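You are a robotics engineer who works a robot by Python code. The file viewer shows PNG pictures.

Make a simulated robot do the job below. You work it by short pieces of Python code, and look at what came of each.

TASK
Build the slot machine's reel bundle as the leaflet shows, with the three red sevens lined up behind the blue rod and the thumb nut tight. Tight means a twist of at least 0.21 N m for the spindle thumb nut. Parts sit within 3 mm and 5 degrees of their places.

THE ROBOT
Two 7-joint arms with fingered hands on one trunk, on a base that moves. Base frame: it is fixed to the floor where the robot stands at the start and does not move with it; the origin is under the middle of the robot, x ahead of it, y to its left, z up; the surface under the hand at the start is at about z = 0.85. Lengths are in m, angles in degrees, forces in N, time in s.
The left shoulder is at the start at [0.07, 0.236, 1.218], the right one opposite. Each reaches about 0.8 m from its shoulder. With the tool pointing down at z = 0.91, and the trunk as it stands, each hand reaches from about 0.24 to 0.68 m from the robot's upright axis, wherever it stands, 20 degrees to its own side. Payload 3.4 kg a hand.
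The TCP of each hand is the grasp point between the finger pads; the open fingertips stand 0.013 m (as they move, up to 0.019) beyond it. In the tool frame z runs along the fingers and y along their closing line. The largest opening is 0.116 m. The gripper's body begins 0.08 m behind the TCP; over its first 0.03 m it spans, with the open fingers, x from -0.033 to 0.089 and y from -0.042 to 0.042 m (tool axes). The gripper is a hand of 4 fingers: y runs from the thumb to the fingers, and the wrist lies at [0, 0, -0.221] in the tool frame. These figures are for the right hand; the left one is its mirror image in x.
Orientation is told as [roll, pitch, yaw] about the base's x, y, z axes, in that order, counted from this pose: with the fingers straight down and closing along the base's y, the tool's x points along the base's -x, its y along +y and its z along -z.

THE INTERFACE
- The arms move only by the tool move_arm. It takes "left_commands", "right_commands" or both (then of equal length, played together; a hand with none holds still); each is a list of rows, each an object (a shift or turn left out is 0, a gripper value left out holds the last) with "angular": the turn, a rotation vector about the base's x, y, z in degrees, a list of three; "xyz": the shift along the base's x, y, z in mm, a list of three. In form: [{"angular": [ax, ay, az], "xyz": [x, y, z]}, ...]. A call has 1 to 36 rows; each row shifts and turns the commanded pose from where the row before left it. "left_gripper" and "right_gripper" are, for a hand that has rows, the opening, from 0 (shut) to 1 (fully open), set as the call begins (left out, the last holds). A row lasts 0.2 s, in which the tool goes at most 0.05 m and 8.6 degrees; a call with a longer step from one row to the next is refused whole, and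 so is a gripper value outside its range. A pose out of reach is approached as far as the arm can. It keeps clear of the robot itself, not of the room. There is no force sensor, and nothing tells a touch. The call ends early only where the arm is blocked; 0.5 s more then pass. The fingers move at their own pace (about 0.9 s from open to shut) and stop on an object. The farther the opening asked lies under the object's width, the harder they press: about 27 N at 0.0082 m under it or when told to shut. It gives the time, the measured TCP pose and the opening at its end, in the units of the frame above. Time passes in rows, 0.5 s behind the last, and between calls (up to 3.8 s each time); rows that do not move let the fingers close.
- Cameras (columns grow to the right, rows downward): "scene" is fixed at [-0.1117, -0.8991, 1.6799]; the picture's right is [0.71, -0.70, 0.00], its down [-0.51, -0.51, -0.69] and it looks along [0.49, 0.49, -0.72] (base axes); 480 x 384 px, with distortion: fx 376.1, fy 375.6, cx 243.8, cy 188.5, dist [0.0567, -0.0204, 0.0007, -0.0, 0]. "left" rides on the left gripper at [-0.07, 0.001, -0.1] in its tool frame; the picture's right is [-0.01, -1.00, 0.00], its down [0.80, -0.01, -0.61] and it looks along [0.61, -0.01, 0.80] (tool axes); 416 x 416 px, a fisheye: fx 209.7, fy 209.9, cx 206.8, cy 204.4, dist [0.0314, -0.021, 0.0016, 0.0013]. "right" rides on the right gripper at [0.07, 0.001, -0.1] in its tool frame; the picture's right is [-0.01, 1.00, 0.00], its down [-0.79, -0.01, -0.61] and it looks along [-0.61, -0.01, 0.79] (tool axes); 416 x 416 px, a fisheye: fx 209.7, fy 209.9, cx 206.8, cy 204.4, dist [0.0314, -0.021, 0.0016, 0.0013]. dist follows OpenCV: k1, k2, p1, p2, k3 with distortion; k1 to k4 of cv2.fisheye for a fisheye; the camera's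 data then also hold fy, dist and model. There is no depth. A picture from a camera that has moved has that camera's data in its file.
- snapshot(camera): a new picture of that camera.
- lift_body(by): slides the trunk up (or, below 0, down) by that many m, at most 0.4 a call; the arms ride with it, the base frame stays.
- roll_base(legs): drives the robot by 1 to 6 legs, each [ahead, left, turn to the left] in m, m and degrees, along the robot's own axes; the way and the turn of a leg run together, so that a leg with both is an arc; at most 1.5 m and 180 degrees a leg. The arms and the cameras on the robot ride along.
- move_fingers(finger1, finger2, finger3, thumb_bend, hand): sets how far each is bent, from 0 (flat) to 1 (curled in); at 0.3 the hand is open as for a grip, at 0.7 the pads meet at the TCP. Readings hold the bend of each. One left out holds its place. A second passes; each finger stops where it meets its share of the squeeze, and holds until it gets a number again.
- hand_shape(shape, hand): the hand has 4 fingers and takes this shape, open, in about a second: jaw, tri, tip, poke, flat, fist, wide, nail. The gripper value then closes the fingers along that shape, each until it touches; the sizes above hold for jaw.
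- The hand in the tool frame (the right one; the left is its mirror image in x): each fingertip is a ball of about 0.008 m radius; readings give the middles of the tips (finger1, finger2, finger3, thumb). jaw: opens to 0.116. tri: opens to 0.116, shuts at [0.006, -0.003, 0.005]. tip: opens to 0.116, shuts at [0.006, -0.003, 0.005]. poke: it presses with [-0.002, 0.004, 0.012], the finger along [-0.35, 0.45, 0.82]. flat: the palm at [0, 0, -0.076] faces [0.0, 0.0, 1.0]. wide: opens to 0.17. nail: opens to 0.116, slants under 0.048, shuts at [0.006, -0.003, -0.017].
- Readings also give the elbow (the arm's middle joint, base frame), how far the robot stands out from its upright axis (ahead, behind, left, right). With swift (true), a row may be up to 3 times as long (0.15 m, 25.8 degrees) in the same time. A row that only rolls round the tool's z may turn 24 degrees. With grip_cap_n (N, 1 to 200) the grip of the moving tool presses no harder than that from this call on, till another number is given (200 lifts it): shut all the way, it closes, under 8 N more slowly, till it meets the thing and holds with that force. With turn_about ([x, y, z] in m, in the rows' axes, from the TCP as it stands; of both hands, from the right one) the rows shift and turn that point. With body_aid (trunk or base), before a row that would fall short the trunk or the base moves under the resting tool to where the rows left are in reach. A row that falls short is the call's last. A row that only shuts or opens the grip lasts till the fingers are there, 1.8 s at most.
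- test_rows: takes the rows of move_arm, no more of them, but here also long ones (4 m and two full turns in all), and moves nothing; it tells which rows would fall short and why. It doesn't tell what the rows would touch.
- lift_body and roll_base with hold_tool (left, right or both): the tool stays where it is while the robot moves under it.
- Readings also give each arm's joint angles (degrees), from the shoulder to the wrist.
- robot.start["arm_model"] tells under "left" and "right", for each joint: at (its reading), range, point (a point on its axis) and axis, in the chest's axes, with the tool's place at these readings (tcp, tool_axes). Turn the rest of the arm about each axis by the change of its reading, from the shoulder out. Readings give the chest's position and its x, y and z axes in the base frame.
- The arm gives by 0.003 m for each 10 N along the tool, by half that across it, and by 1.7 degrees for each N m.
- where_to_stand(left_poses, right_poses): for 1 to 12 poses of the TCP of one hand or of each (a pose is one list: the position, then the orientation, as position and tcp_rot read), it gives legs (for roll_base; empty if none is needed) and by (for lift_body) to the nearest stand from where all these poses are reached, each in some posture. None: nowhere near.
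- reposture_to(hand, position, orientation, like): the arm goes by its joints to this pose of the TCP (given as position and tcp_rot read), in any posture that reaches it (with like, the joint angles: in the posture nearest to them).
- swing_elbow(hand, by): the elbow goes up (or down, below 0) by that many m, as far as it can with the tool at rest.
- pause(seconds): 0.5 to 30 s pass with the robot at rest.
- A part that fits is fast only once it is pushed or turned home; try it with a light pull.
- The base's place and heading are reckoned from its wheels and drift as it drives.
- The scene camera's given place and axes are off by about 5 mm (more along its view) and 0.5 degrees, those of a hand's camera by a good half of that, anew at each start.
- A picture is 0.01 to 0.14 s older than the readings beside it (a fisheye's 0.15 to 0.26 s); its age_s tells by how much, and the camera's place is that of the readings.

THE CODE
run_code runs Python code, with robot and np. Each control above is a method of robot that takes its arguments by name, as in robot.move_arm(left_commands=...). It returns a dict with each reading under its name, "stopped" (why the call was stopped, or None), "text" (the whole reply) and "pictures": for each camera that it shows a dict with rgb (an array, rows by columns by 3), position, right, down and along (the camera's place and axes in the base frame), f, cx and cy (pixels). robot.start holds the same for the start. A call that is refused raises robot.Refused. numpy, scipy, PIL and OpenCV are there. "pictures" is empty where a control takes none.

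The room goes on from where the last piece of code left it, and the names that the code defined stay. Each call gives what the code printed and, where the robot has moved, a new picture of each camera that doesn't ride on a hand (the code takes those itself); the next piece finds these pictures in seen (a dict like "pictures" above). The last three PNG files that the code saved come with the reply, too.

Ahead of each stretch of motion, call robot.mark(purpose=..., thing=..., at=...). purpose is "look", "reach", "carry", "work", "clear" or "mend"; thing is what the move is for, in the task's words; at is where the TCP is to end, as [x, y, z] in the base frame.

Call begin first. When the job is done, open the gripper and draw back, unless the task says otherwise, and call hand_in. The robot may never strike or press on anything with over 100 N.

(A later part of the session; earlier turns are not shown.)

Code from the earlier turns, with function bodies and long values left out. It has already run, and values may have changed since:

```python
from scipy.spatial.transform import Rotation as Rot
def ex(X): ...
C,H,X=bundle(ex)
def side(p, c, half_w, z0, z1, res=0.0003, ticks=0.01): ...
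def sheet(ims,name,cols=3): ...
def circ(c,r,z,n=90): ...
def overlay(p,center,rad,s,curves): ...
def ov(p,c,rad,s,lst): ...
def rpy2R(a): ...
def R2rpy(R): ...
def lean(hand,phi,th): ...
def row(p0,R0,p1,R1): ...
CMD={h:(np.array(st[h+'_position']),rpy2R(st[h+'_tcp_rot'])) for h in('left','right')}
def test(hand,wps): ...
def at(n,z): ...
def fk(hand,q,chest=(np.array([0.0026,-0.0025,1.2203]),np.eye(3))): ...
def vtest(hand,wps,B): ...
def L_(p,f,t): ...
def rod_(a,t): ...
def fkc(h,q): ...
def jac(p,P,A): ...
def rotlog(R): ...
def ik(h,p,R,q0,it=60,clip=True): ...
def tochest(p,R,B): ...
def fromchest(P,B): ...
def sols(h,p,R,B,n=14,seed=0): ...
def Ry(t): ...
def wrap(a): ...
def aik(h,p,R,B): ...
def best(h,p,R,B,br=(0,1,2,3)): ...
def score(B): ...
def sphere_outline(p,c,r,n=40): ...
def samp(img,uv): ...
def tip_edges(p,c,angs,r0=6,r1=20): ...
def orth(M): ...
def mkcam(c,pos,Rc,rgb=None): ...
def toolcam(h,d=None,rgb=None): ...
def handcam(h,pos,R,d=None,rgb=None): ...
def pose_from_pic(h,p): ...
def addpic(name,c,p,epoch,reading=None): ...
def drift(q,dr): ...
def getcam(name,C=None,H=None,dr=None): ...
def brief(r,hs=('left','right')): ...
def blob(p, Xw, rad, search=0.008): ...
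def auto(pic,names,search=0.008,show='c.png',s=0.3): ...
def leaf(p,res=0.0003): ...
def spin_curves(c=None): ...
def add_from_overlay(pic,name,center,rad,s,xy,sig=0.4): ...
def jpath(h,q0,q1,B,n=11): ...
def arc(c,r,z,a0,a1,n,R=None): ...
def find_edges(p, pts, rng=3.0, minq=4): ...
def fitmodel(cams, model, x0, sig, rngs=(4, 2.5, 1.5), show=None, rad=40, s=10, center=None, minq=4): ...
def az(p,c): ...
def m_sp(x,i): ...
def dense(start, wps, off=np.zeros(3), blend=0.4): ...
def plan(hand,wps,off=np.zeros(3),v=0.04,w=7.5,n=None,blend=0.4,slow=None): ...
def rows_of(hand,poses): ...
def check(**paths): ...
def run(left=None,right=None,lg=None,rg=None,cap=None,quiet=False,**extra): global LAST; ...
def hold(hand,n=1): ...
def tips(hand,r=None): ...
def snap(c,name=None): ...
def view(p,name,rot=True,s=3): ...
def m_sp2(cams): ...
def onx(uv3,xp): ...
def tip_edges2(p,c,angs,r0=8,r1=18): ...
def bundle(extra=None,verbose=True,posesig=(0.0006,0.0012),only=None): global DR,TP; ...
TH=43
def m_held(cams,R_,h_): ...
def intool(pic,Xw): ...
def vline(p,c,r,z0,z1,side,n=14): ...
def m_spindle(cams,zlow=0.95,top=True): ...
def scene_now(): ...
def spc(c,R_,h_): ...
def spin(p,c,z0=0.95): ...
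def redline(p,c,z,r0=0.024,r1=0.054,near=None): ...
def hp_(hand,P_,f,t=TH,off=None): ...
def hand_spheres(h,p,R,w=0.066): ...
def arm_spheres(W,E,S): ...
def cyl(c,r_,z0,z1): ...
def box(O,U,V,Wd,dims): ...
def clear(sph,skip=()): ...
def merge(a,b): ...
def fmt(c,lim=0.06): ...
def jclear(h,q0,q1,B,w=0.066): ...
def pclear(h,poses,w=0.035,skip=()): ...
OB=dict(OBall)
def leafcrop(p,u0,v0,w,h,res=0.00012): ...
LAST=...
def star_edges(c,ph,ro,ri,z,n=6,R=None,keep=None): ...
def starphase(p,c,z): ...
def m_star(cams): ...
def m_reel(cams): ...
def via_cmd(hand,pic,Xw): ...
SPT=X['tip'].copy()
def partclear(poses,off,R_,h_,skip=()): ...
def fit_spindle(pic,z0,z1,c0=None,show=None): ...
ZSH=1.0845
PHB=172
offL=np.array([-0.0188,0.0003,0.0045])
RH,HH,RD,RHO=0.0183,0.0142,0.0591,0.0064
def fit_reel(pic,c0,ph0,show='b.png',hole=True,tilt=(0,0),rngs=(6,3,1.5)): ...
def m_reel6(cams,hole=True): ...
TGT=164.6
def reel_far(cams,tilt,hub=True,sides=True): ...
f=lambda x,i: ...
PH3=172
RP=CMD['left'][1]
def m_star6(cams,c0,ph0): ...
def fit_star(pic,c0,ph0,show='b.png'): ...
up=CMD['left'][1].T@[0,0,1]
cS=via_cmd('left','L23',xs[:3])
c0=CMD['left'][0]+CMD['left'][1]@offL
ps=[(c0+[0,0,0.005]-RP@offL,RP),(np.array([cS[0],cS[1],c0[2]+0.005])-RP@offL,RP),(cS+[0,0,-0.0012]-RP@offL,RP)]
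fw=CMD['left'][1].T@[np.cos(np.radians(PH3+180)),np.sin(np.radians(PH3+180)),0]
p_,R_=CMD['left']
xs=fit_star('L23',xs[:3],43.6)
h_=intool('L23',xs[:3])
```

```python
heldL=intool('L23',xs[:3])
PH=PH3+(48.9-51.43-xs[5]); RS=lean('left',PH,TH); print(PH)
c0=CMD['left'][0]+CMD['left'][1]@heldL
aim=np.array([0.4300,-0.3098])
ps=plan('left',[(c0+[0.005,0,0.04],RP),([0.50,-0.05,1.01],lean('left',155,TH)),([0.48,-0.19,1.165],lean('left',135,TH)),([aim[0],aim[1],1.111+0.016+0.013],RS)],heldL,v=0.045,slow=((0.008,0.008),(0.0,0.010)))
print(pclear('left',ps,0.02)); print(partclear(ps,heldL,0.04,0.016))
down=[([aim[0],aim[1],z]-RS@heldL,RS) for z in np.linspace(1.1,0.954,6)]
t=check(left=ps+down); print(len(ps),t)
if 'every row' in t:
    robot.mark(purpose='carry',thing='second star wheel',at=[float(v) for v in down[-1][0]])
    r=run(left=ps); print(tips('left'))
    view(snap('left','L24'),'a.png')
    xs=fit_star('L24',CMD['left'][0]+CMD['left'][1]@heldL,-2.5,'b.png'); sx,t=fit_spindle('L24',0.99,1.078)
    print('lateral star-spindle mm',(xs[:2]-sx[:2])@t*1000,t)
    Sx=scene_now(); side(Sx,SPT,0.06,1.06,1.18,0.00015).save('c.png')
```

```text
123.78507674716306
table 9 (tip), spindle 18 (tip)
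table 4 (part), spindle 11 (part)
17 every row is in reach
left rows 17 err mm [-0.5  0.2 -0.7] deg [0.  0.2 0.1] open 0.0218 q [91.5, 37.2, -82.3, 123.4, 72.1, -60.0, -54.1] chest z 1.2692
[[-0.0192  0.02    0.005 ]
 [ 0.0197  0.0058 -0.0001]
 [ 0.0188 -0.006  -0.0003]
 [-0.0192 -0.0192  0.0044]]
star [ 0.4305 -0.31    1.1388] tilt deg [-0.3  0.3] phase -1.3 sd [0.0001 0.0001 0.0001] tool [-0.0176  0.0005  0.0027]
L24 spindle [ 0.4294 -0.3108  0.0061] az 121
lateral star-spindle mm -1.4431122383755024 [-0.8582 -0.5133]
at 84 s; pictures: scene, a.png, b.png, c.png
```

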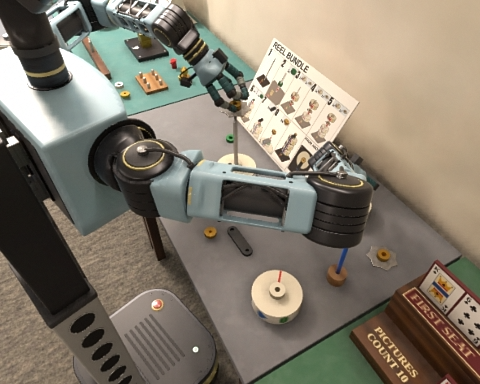

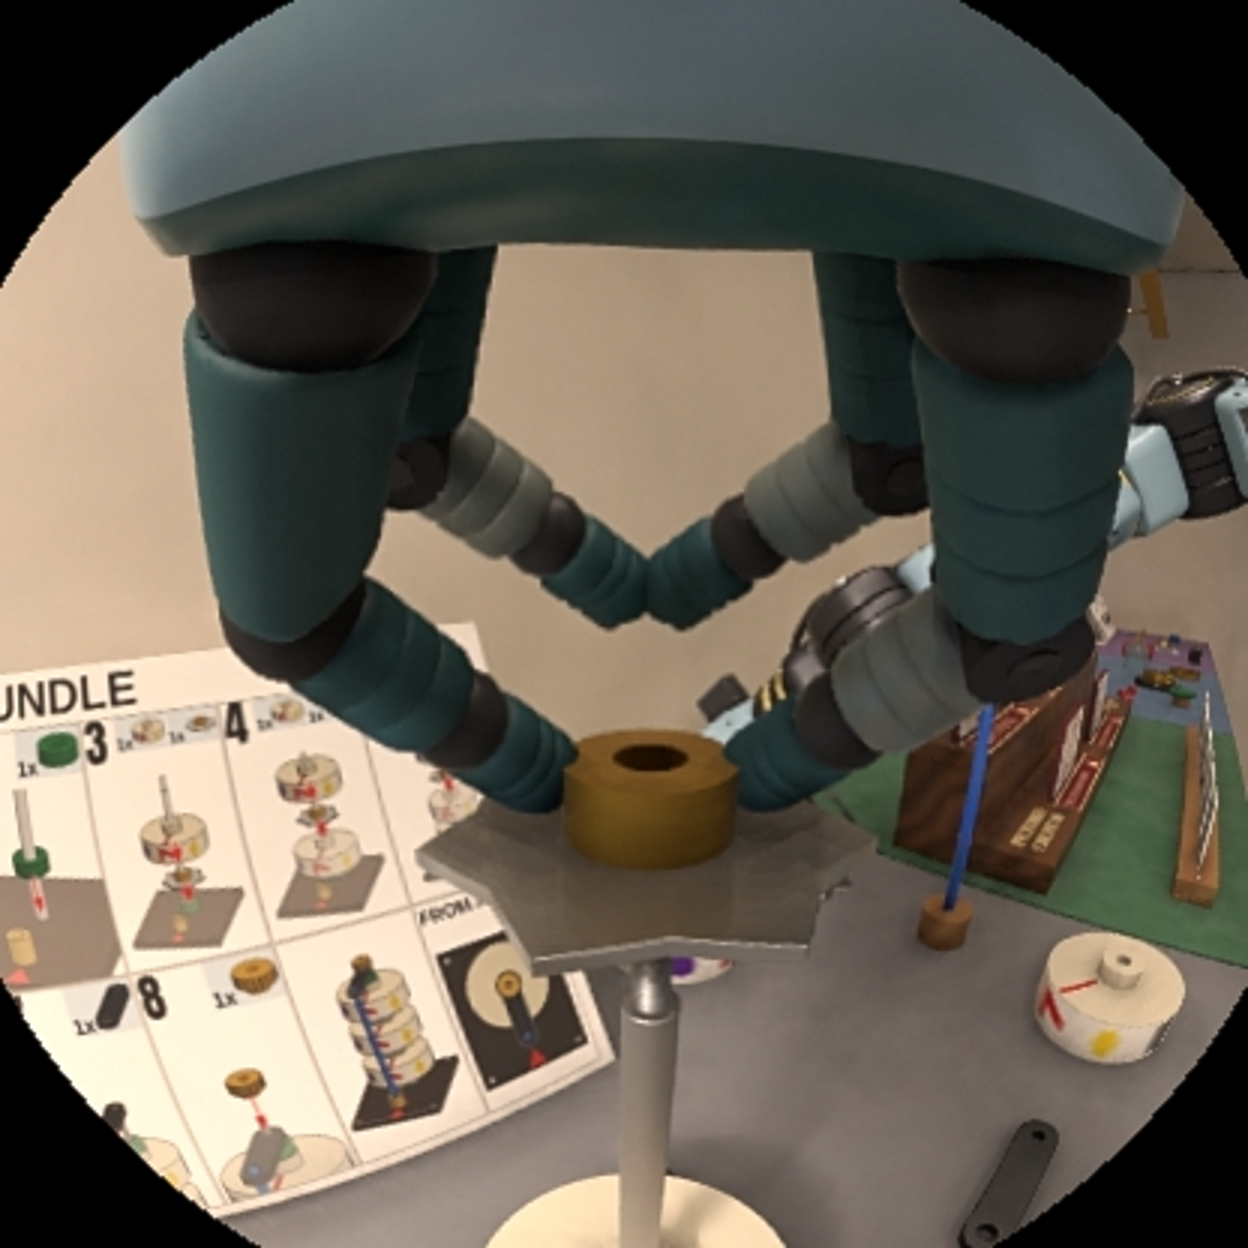

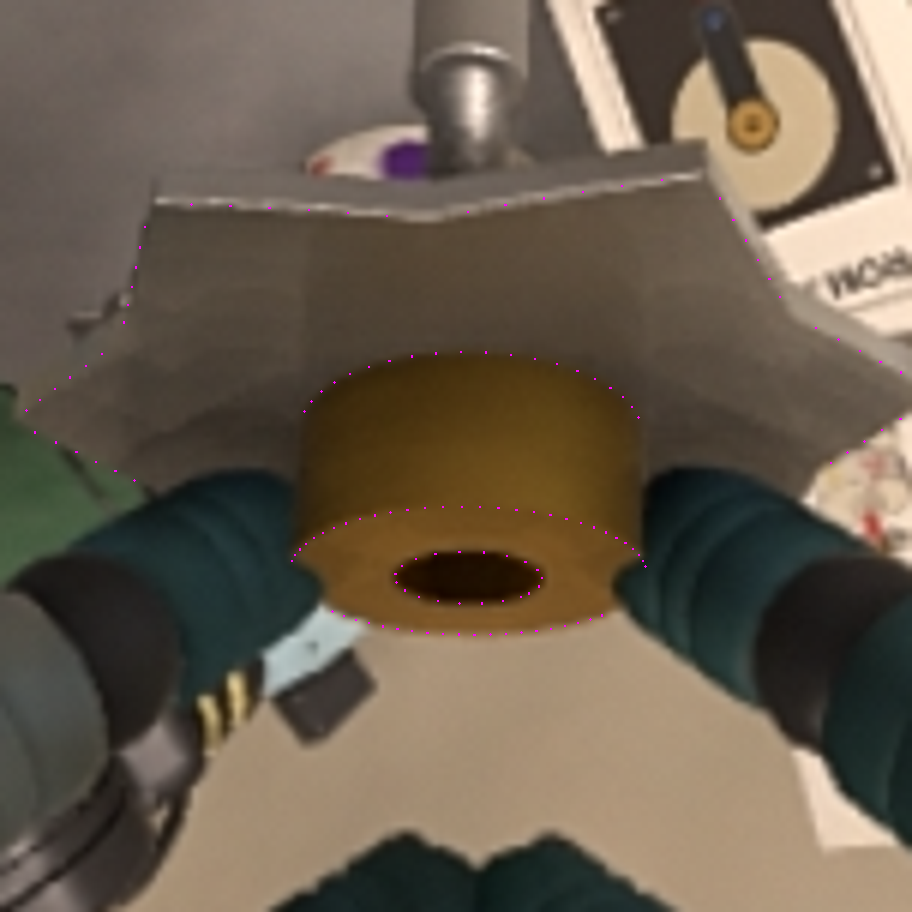

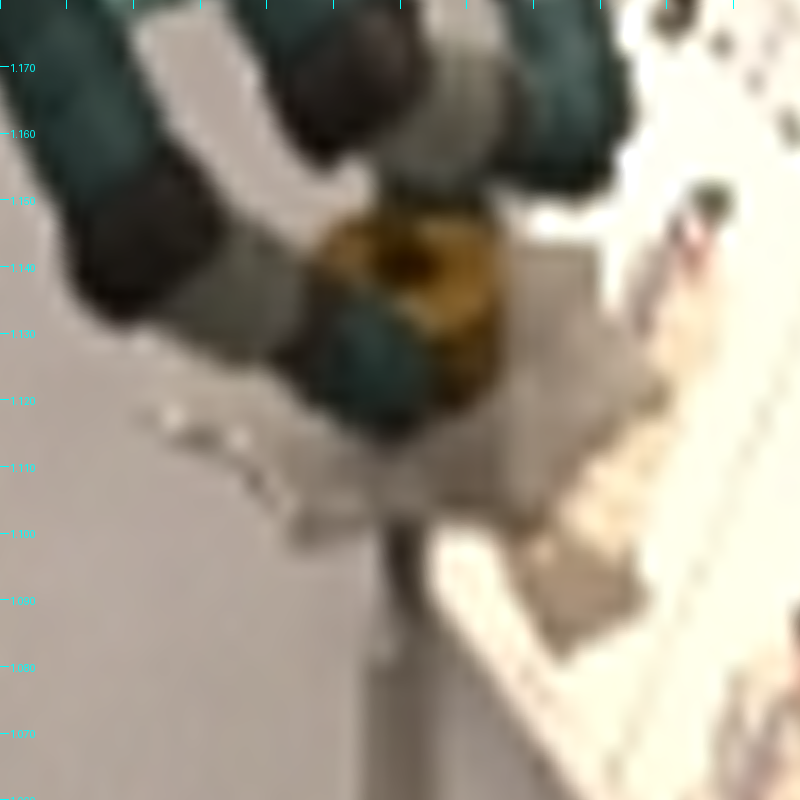

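```python
heldL=intool('L24',xs[:3]); cur=CMD['left'][0]+CMD['left'][1]@heldL
aim=cur[:2]-[0.0013,0.0006]
RS=Rot.from_euler('z',-1.0,degrees=True).as_matrix()@CMD['left'][1]
ps=plan('left',[([aim[0],aim[1],1.13],RS,0.1),([aim[0],aim[1],ZSH+0.016-0.007],RS)],heldL,v=0.012,w=2,slow=((0,0.01),(0.01,0.005)))
r=run(left=ps); snap('left','L25')
xs=fit_star('L25',CMD['left'][0]+CMD['left'][1]@heldL,-2.5,None); sx,t=fit_spindle('L25',0.97,1.055); lat=(xs[:2]-sx[:2])@t; print('lateral',lat*1000)
if np.linalg.norm(intool('L25',xs[:3])-heldL)<0.0025 and abs(xs[3])+abs(xs[4])<0.06 and LAST['left_position'][2]-CMD['left'][0][2]<0.003:
    aim=aim-t*lat*0.7
    ps=plan('left',[([aim[0],aim[1],1.075],RS,0.1),([aim[0],aim[1],0.9542],RS)],heldL,v=0.022,slow=((0.01,0.008),(0.006,0.005)))
    r=run(left=ps); print(tips('left'))
    snap('left','L26'); xs=fit_star('L26',CMD['left'][0]+CMD['left'][1]@heldL,-2.5,None)
view(snap('left'),'a.png')
```

```text
left rows 7 err mm [ 0.1  1.4 -0.5] deg [0.2 0.3 0.2] open 0.0218 q [87.0, 37.8, -87.2, 124.2, 64.7, -55.6, -53.4] chest z 1.2706
star [ 0.4295 -0.3102  1.0932] tilt deg [-1.  -0.3] phase -2.2 sd [0.0001 0.0001 0.0001] tool [-0.0176  0.0005  0.0027]
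L25 spindle [ 0.4297 -0.3107  0.006 ] az 121
lateral -0.04556340587292967
left rows 11 err mm [ 0.4  2.4 -0.1] deg [0.  0.2 0.3] open 0.0208 q [70.5, 36.1, -96.6, 117.0, 41.8, -44.8, -50.8] chest z 1.2705
[[-0.0192  0.02    0.005 ]
 [ 0.0197  0.0058 -0.0001]
 [ 0.0188 -0.006  -0.0003]
 [-0.0178 -0.0189  0.0044]]
star [ 0.4302 -0.3106  0.9545] tilt deg [0.3 0.4] phase -3.0 sd [0.0001 0.0001 0.0001] tool [-0.0169  0.0003  0.003 ]
at 88 s; pictures: scene, a.png
```

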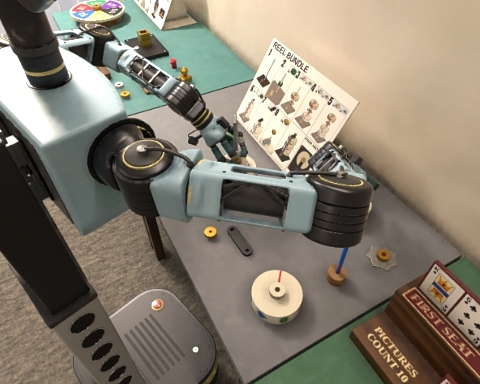

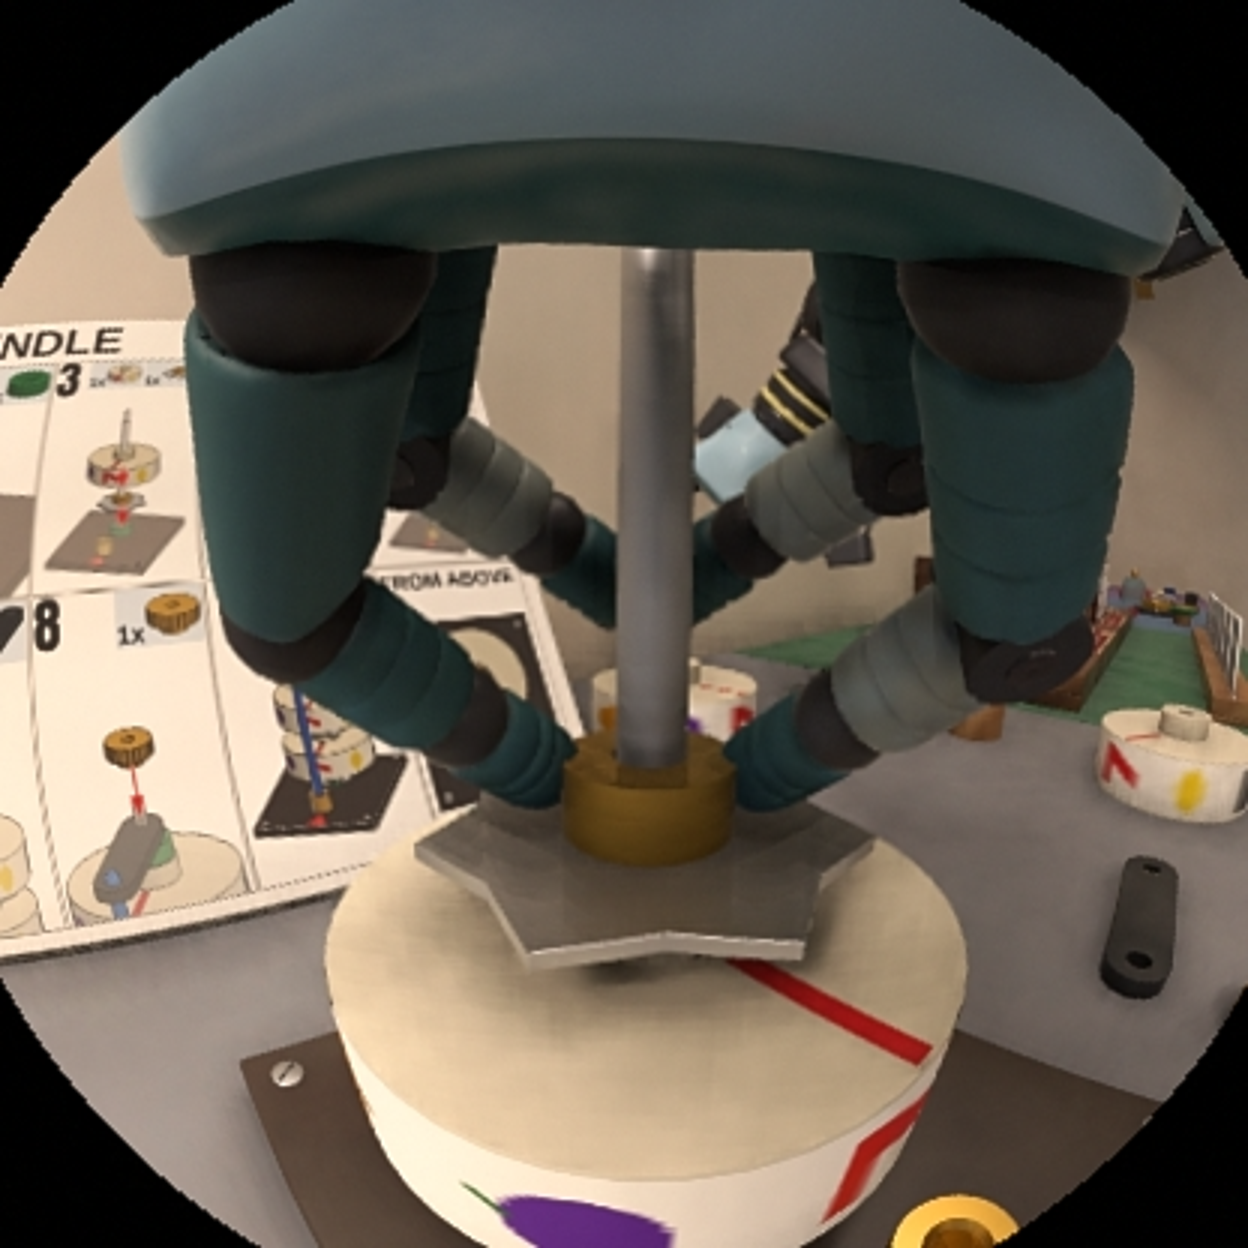

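```python
robot.mark(purpose='clear',thing='second star wheel',at=[0.45,-0.125,1.02])
r=run(left=hold('left',3),lg=0.5,cap=200); print(tips('left'))
OB['star']=cyl(SPT,0.04,0.92,0.941)
c0=CMD['left'][0]+CMD['left'][1]@offL; zt_=CMD['left'][1][:,2]
ps=plan('left',[(c0-zt_*0.10,CMD['left'][1],0.3),([0.455,-0.115,1.01],lean('left',92,TH))],offL,v=0.045,slow=((0.01,0.015),(0,0.02)))
more=[hp_('left',at('g1',0.92),120),hp_('left',at('g1',0.86),120),hp_('left',[0.53,-0.16,1.0],120),hp_('left',[0.48,-0.22,1.16],125),hp_('left',at('tip',1.135),125),hp_('left',at('tip',1.08),125)]
print(len(ps),pclear('left',ps,0.037)); t=check(left=ps+more); print(t)
if 'every row' in t:
    r=run(left=ps); view(snap('left','L27'),'a.png')
    print(redline(getcam('L27'),SPT,0.9238,0.043,0.055,near=164))
snap('right','R27'); R27=getcam('R27')
xr,sd,ims2=fitmodel([R27],m_reel([R27]),list(X['reelB'])+[0.0183,0.0143,0.0064,0.0591],[.003,.003,.003,.0002,.0005,.0003,.0002],rngs=(6,4,3,1.5),rad=104,s=4,show='b.png',minq=2); print(xr,sd)
cB=via_cmd('right','R27',xr[:3]); print(cB,X['reelB'])
```

```text
left rows 3 err mm [ 0.7  2.4 -0.5] deg [0.2 0.3 0.3] open 0.0578 q [70.5, 36.1, -96.6, 116.9, 41.8, -44.7, -50.9] chest z 1.2705
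[[-0.0195  0.0379  0.0049]
 [ 0.0185  0.0373  0.0046]
 [ 0.0188 -0.0367  0.0047]
 [-0.0177 -0.0371  0.0054]]
9 star 8 (tip), spindle 22 (tip), stack 25 (tip)
every row is in reach
left rows 9 err mm [ 0.   0.4 -0.4] deg [0.1 0.  0.3] open 0.0579 q [78.4, 66.3, -90.8, 106.9, 119.7, -54.2, -151.7] chest z 1.2703
(np.float64(170.06114203471037), np.float64(161.84086433925694))
[ 0.5884 -0.603   0.8988  0.0183  0.0143  0.0063  0.0591] [0.0004 0.0001 0.0003 0.0001 0.0001 0.0001 0.0002]
[ 0.5877 -0.6026  0.8989] [ 0.5872 -0.605   0.8986]
at 93 s; pictures: scene, a.png, b.png
```

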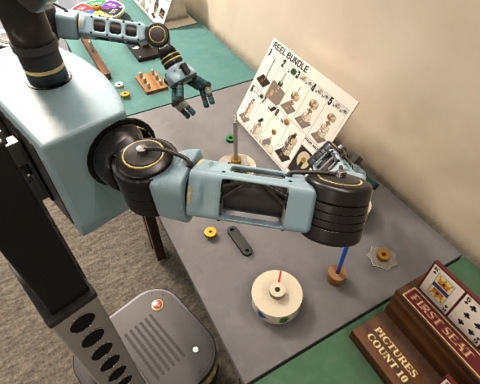

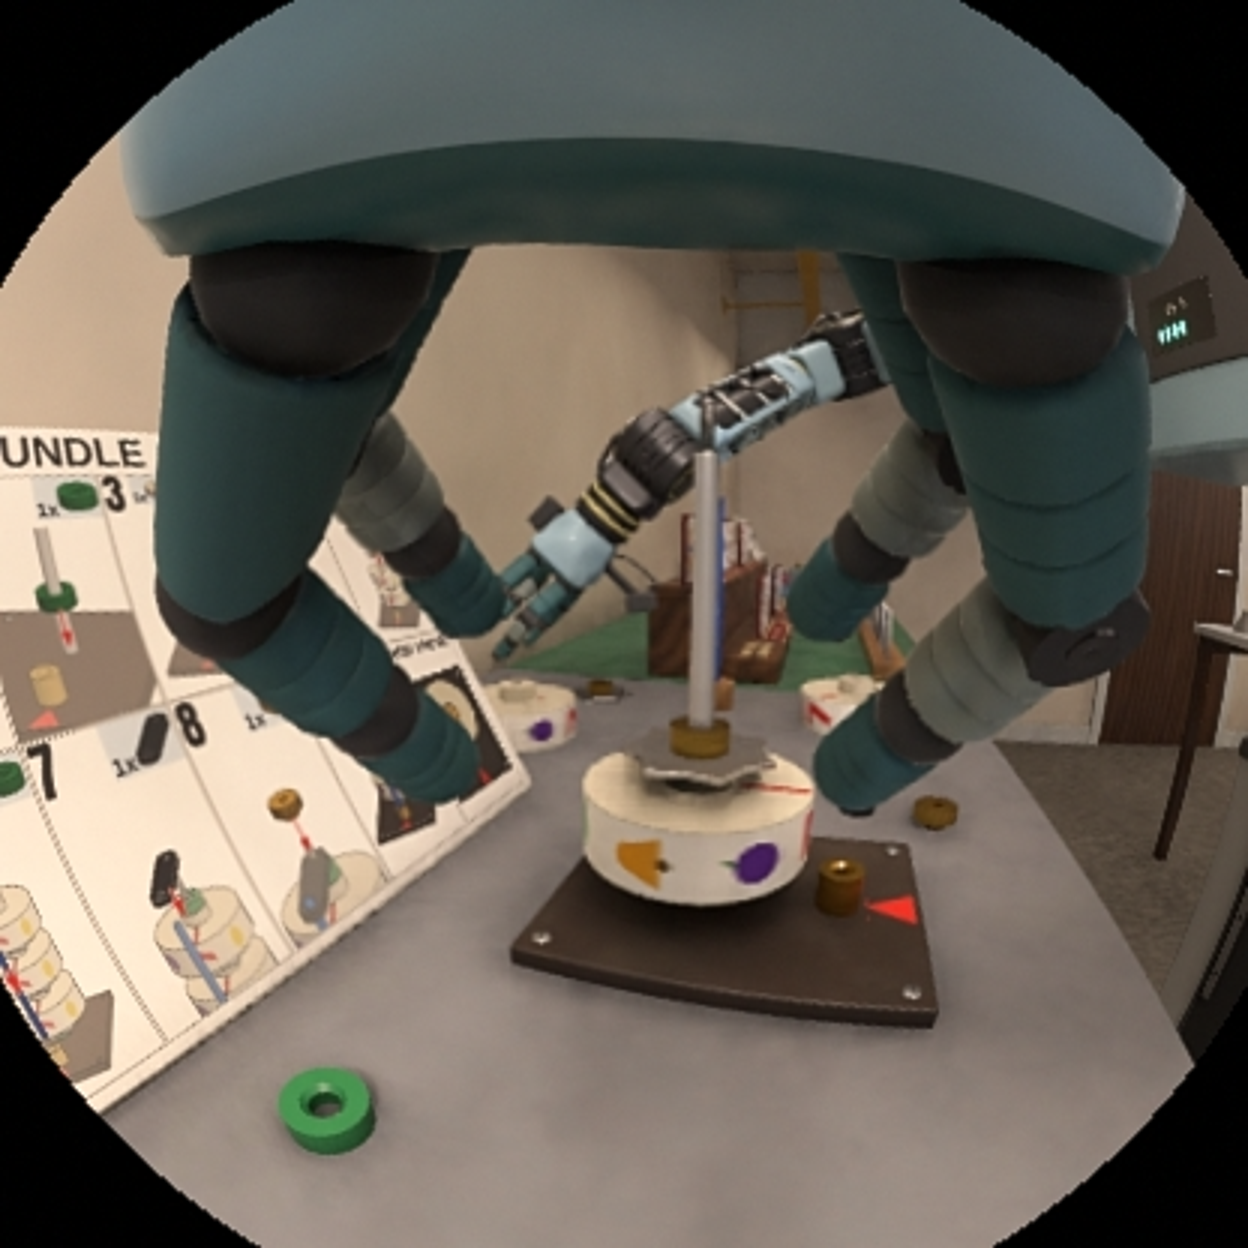

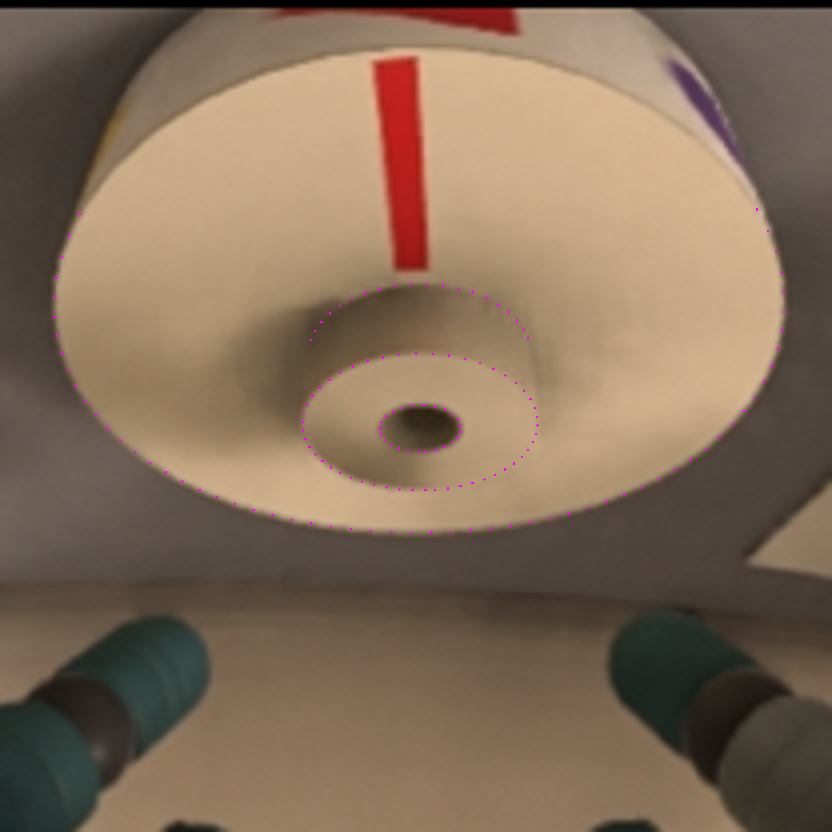

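```python
print('first reel line',redline(getcam('L26'),[0.4302,-0.3106],0.9238,0.043,0.055,near=164))
offR=np.array([0.019,0.0002,0.0042]); RP=lean('right',PHB,TH)
ps=plan('right',[(cB+[0,0,-0.0033],RP)],offR,v=0.014,slow=((0,0.014),(0.005,0.007)))
robot.mark(purpose='reach',thing='second reel',at=[float(v) for v in ps[-1][0]])
r=run(right=ps)
r=run(right=hold('right',4),rg=0.2,cap=24); print(tips('right'))
view(snap('right','R28'),'a.png'); xr=fit_reel('R28',cB,174.7)
def pinchinfo(hand,h_,hh):
    R=CMD[hand][1]; up=R.T@[0,0,1]; f=R[:,2].copy(); f[2]=0; fw=R.T@(f/np.linalg.norm(f))
    for k in(0,3): print('tip above mm %.1f beyond centre %.1f side %.1f'%(((tips(hand)[k]-h_)@up+hh)*1000,(tips(hand)[k]-h_)@fw*1000,(tips(hand)[k]-h_)[1]*1000))
heldR=intool('R28',xr[:3]); pinchinfo('right',heldR,HH)
```

```text
first reel line (np.float64(164.63820021793833), np.float64(163.34955071456994))
right rows 5 err mm [ 0.3  0.8 -0.4] deg [-0.1 -0.1  0. ] open 0.0553 q [86.1, 57.0, -120.6, 95.1, 28.9, -38.5, -2.5] chest z 1.2703
right rows 4 err mm [ 0.6  0.9 -0.7] deg [ 0.2 -0.1  0. ] open 0.0288 q [86.1, 57.0, -120.5, 95.0, 29.0, -38.3, -2.5] chest z 1.2703
[[ 0.0193  0.0236  0.0049]
 [-0.0191  0.0059 -0.0021]
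 [-0.0188 -0.0067 -0.0024]
 [ 0.0179 -0.0219  0.0036]]
reel [ 0.588  -0.602   0.8994] tilt deg [-0.   0.3] line 175.1 sd [0.0001 0.     0.    ] tool [0.0161 0.0005 0.0009]
tip above mm 9.1 beyond centre 0.4 side 23.1
tip above mm 11.0 beyond centre 0.5 side -22.4
at 96 s; pictures: scene, a.png, b.png
```

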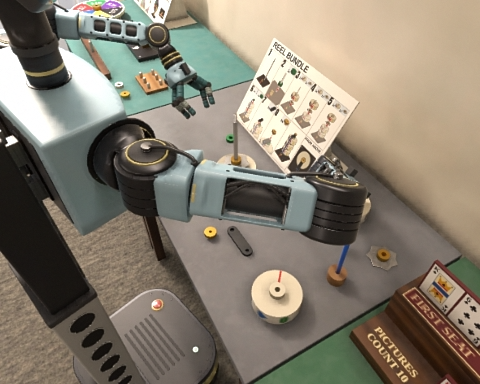

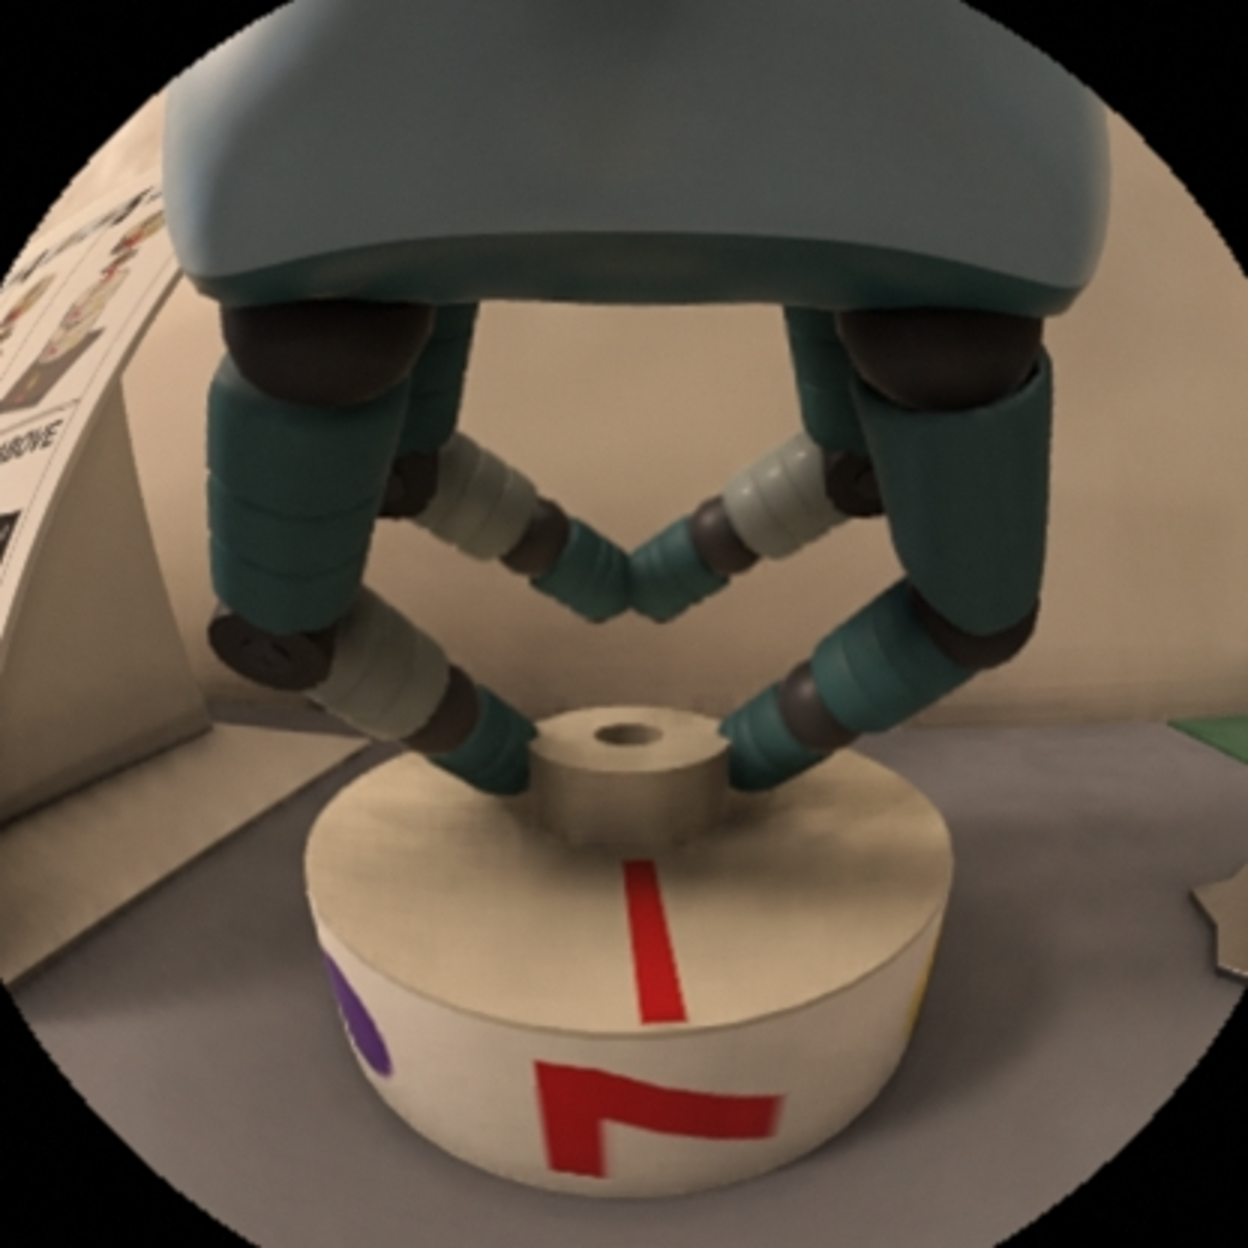

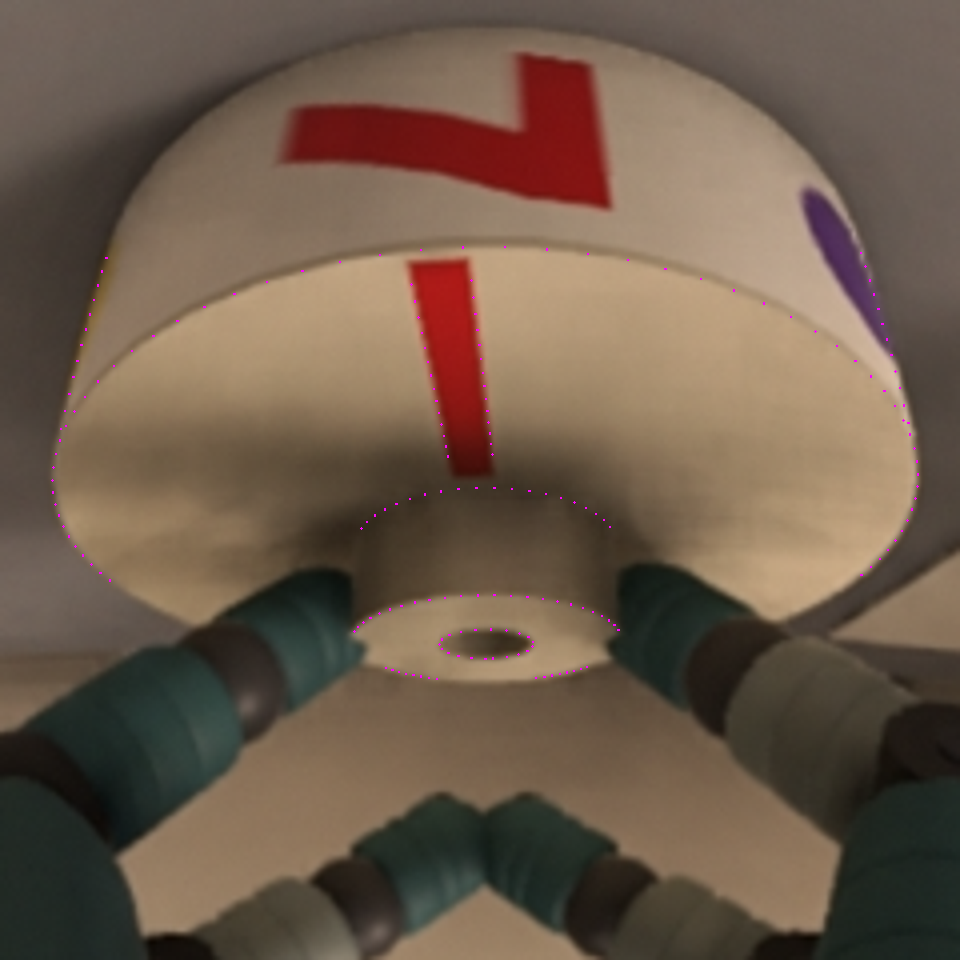

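```python
del OB['reelB']
PH=PHB+TGT-xr[5]; RS=lean('right',PH,TH); print(PH)
c0=CMD['right'][0]+CMD['right'][1]@heldR
aim=np.array([0.4297,-0.3101])
ps=plan('right',[(c0+[-0.003,0,0.06],RP),([0.51,-0.555,1.08],lean('right',170,TH)),([0.465,-0.43,1.195],lean('right',165,TH)),([aim[0],aim[1],1.111+0.014+0.049],RS)],heldR,v=0.04,w=6,slow=((0.008,0.007),(0.0,0.010)))
print(pclear('right',ps,0.023)); print(partclear(ps,heldR,0.059,0.049))
down=[([aim[0],aim[1],z]-RS@heldR,RS) for z in np.linspace(1.15,1.003,6)]
t=check(right=ps+down); print(len(ps),t)
if 'every row' in t:
    robot.mark(purpose='carry',thing='second reel',at=[float(v) for v in down[-1][0]])
    r=run(right=ps); print(tips('right'))
    view(snap('right','R29'),'a.png'); view(snap('left','L29'),'b.png')
    xr=fit_reel('R29',CMD['right'][0]+CMD['right'][1]@heldR,TGT,None)
```

```text
161.49637296940915
table 41 (tip), spindle 51 (tip), leaflet 59 (finger)
table 5 (part), spindle 12 (part), leaflet 58 (part)
17 every row is in reach
right rows 17 err mm [ 1.1 -1.9  0.1] deg [-0.  -0.   0.2] open 0.0284 q [120.2, 18.8, -98.2, 120.3, 77.3, -97.3, 26.6] chest z 1.269
[[ 0.0193  0.0236  0.0049]
 [-0.0191  0.006  -0.0012]
 [-0.0194 -0.0065 -0.0009]
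 [ 0.0179 -0.0219  0.0036]]
reel [ 0.4308 -0.311   1.1734] tilt deg [-0.8  0. ] line 163.6 sd [0.0001 0.     0.    ] tool [0.0158 0.0008 0.0013]
at 100 s; pictures: scene, a.png, b.png
```

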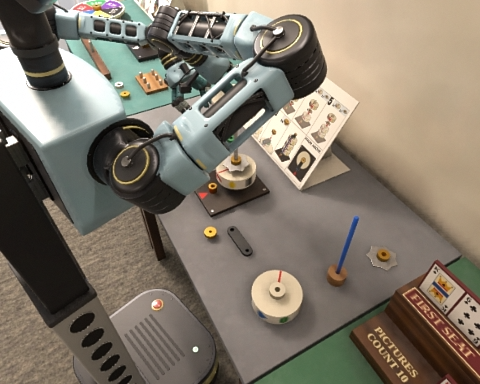

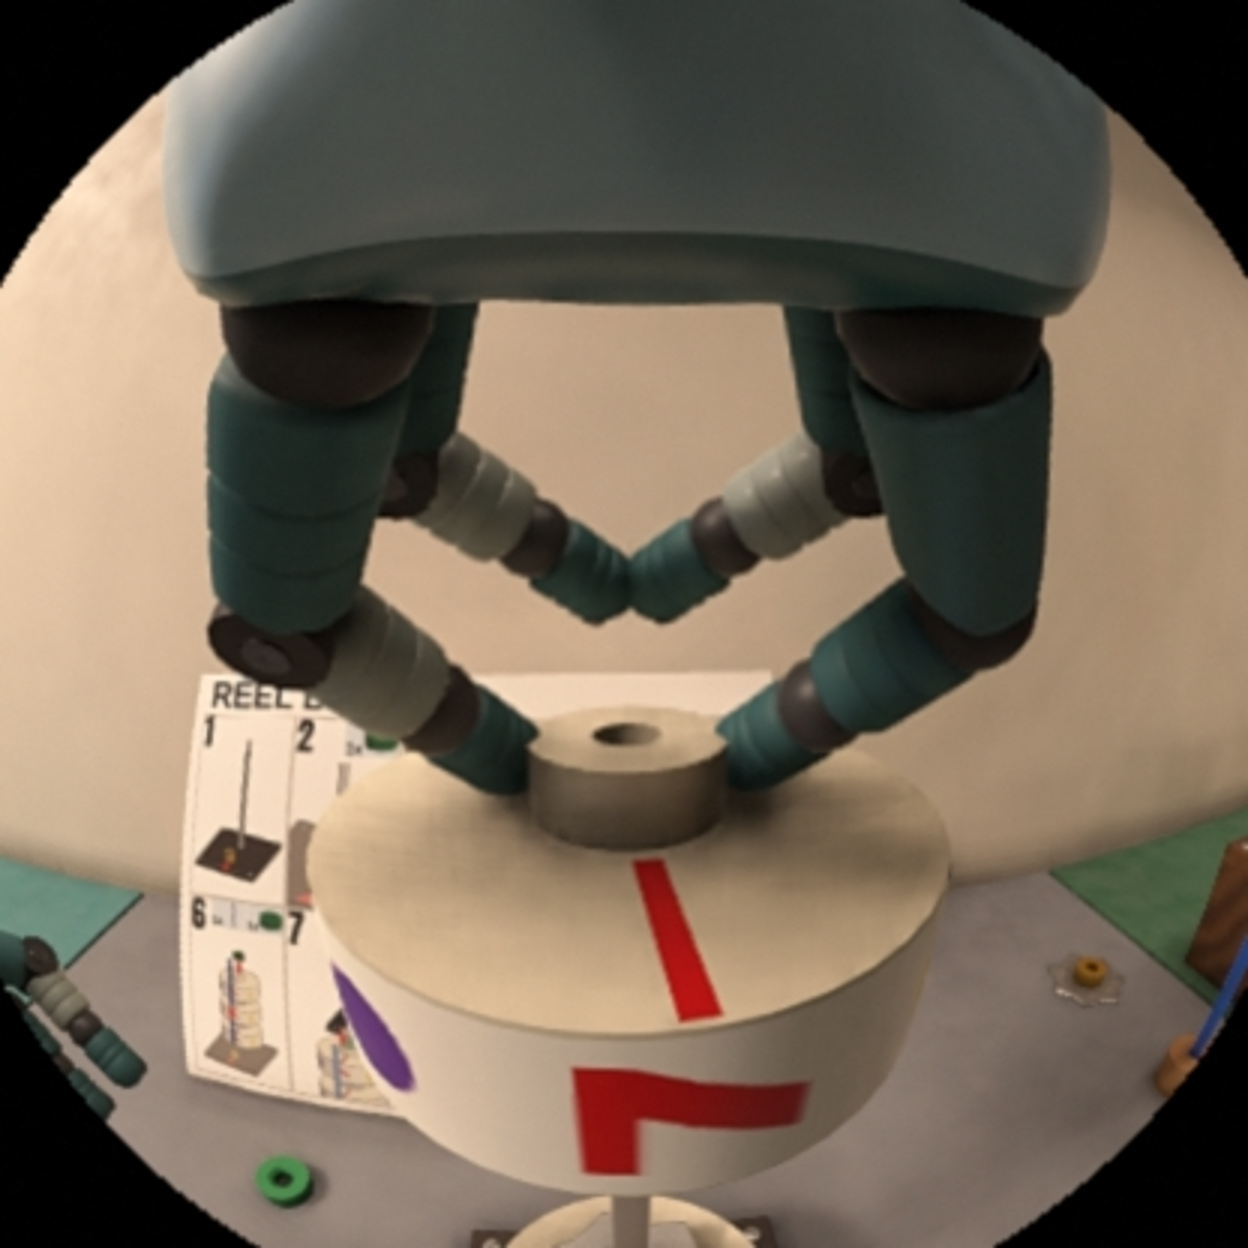

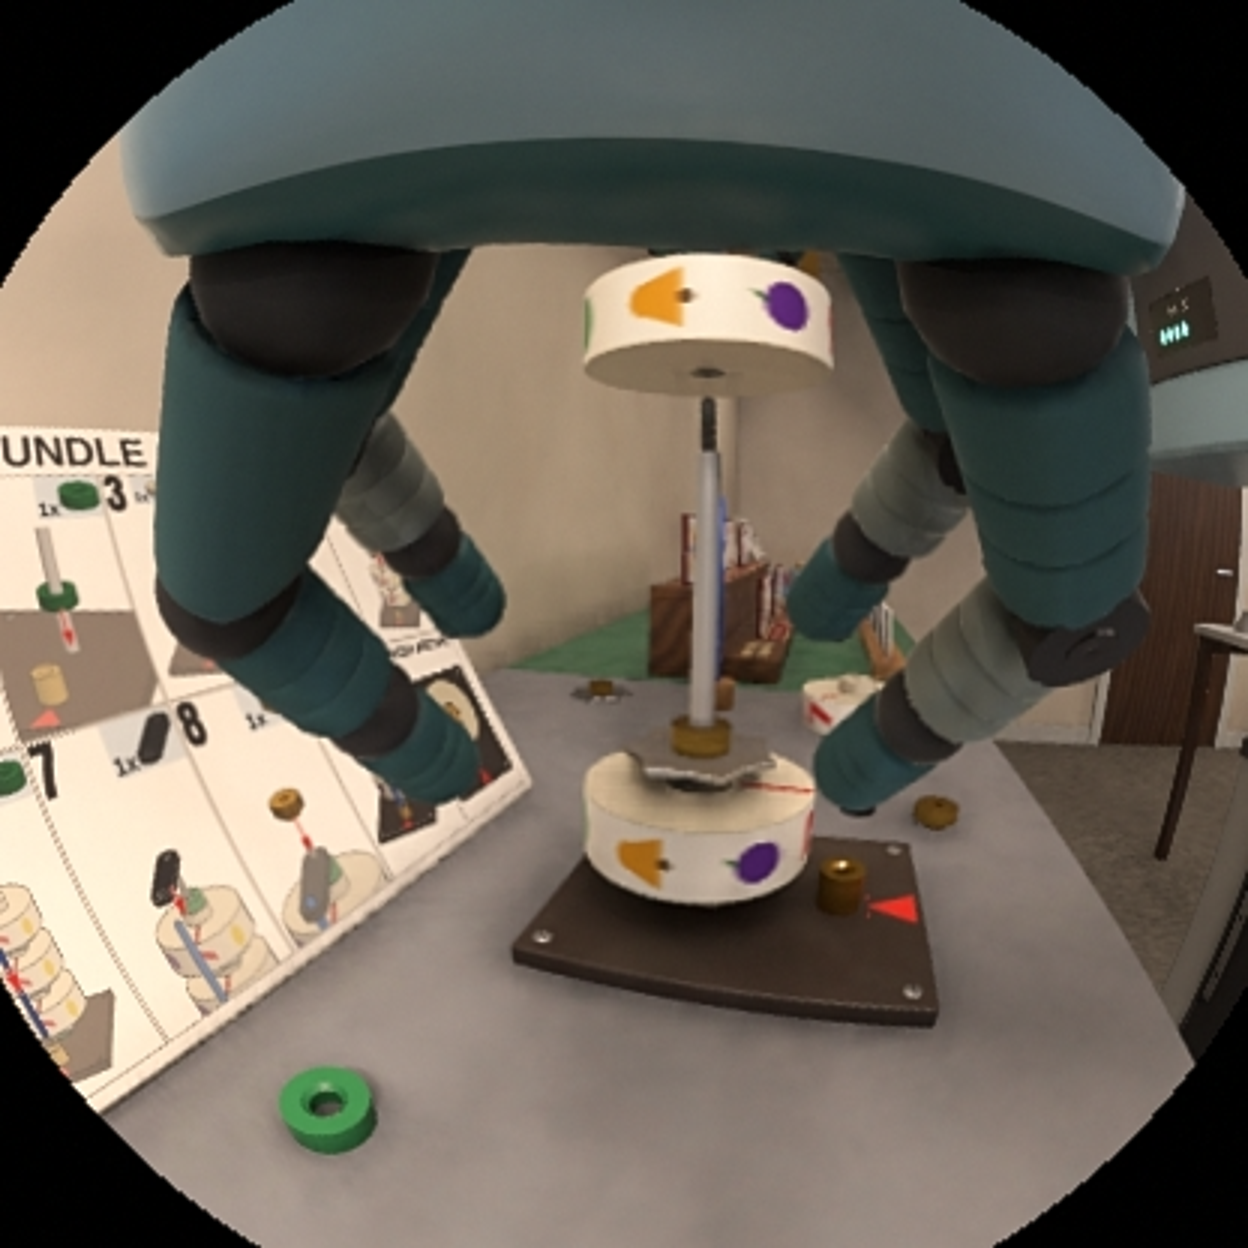

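```python
def fit_reel2(pic,c0,hole=True,show=None,near=TGT):
    x=fit_reel(pic,c0,near,None,hole=hole)
    a=redline(getcam(pic),x,x[2]-HH,0.028,0.053,near=near)[0]
    return fit_reel(pic,x[:3],a,show,hole=hole,tilt=x[3:5],rngs=(3,1.5))
xr=fit_reel2('R29',xr[:3],show='a.png')
sx,t=fit_spindle('R29',0.965,1.0); 
Rt=Rot.from_rotvec([xr[3],xr[4],0]).as_matrix(); bot=xr[:3]+Rt@[0,0,-0.049]
print('lateral top, bottom',(xr[:2]-sx[:2])@t*1000,(bot[:2]-sx[:2])@t*1000,t)
sheet([side(getcam('L29'),SPT,0.07,1.07,1.17,0.00012)],'b.png')
```

```text
reel [ 0.4308 -0.311   1.1734] tilt deg [-0.8  0. ] line 163.6 sd [0.0001 0.     0.    ] tool [0.0158 0.0008 0.0013]
reel [ 0.4308 -0.311   1.1734] tilt deg [-0.8  0. ] line 169.0 sd [0.0001 0.     0.    ] tool [0.0158 0.0008 0.0013]
R29 spindle [ 0.4293 -0.3116  0.0058] az 161
lateral top, bottom -1.018519523696865 -0.3812588783545882 [-0.333  -0.9429]
at 100 s; pictures: a.png, b.png
```

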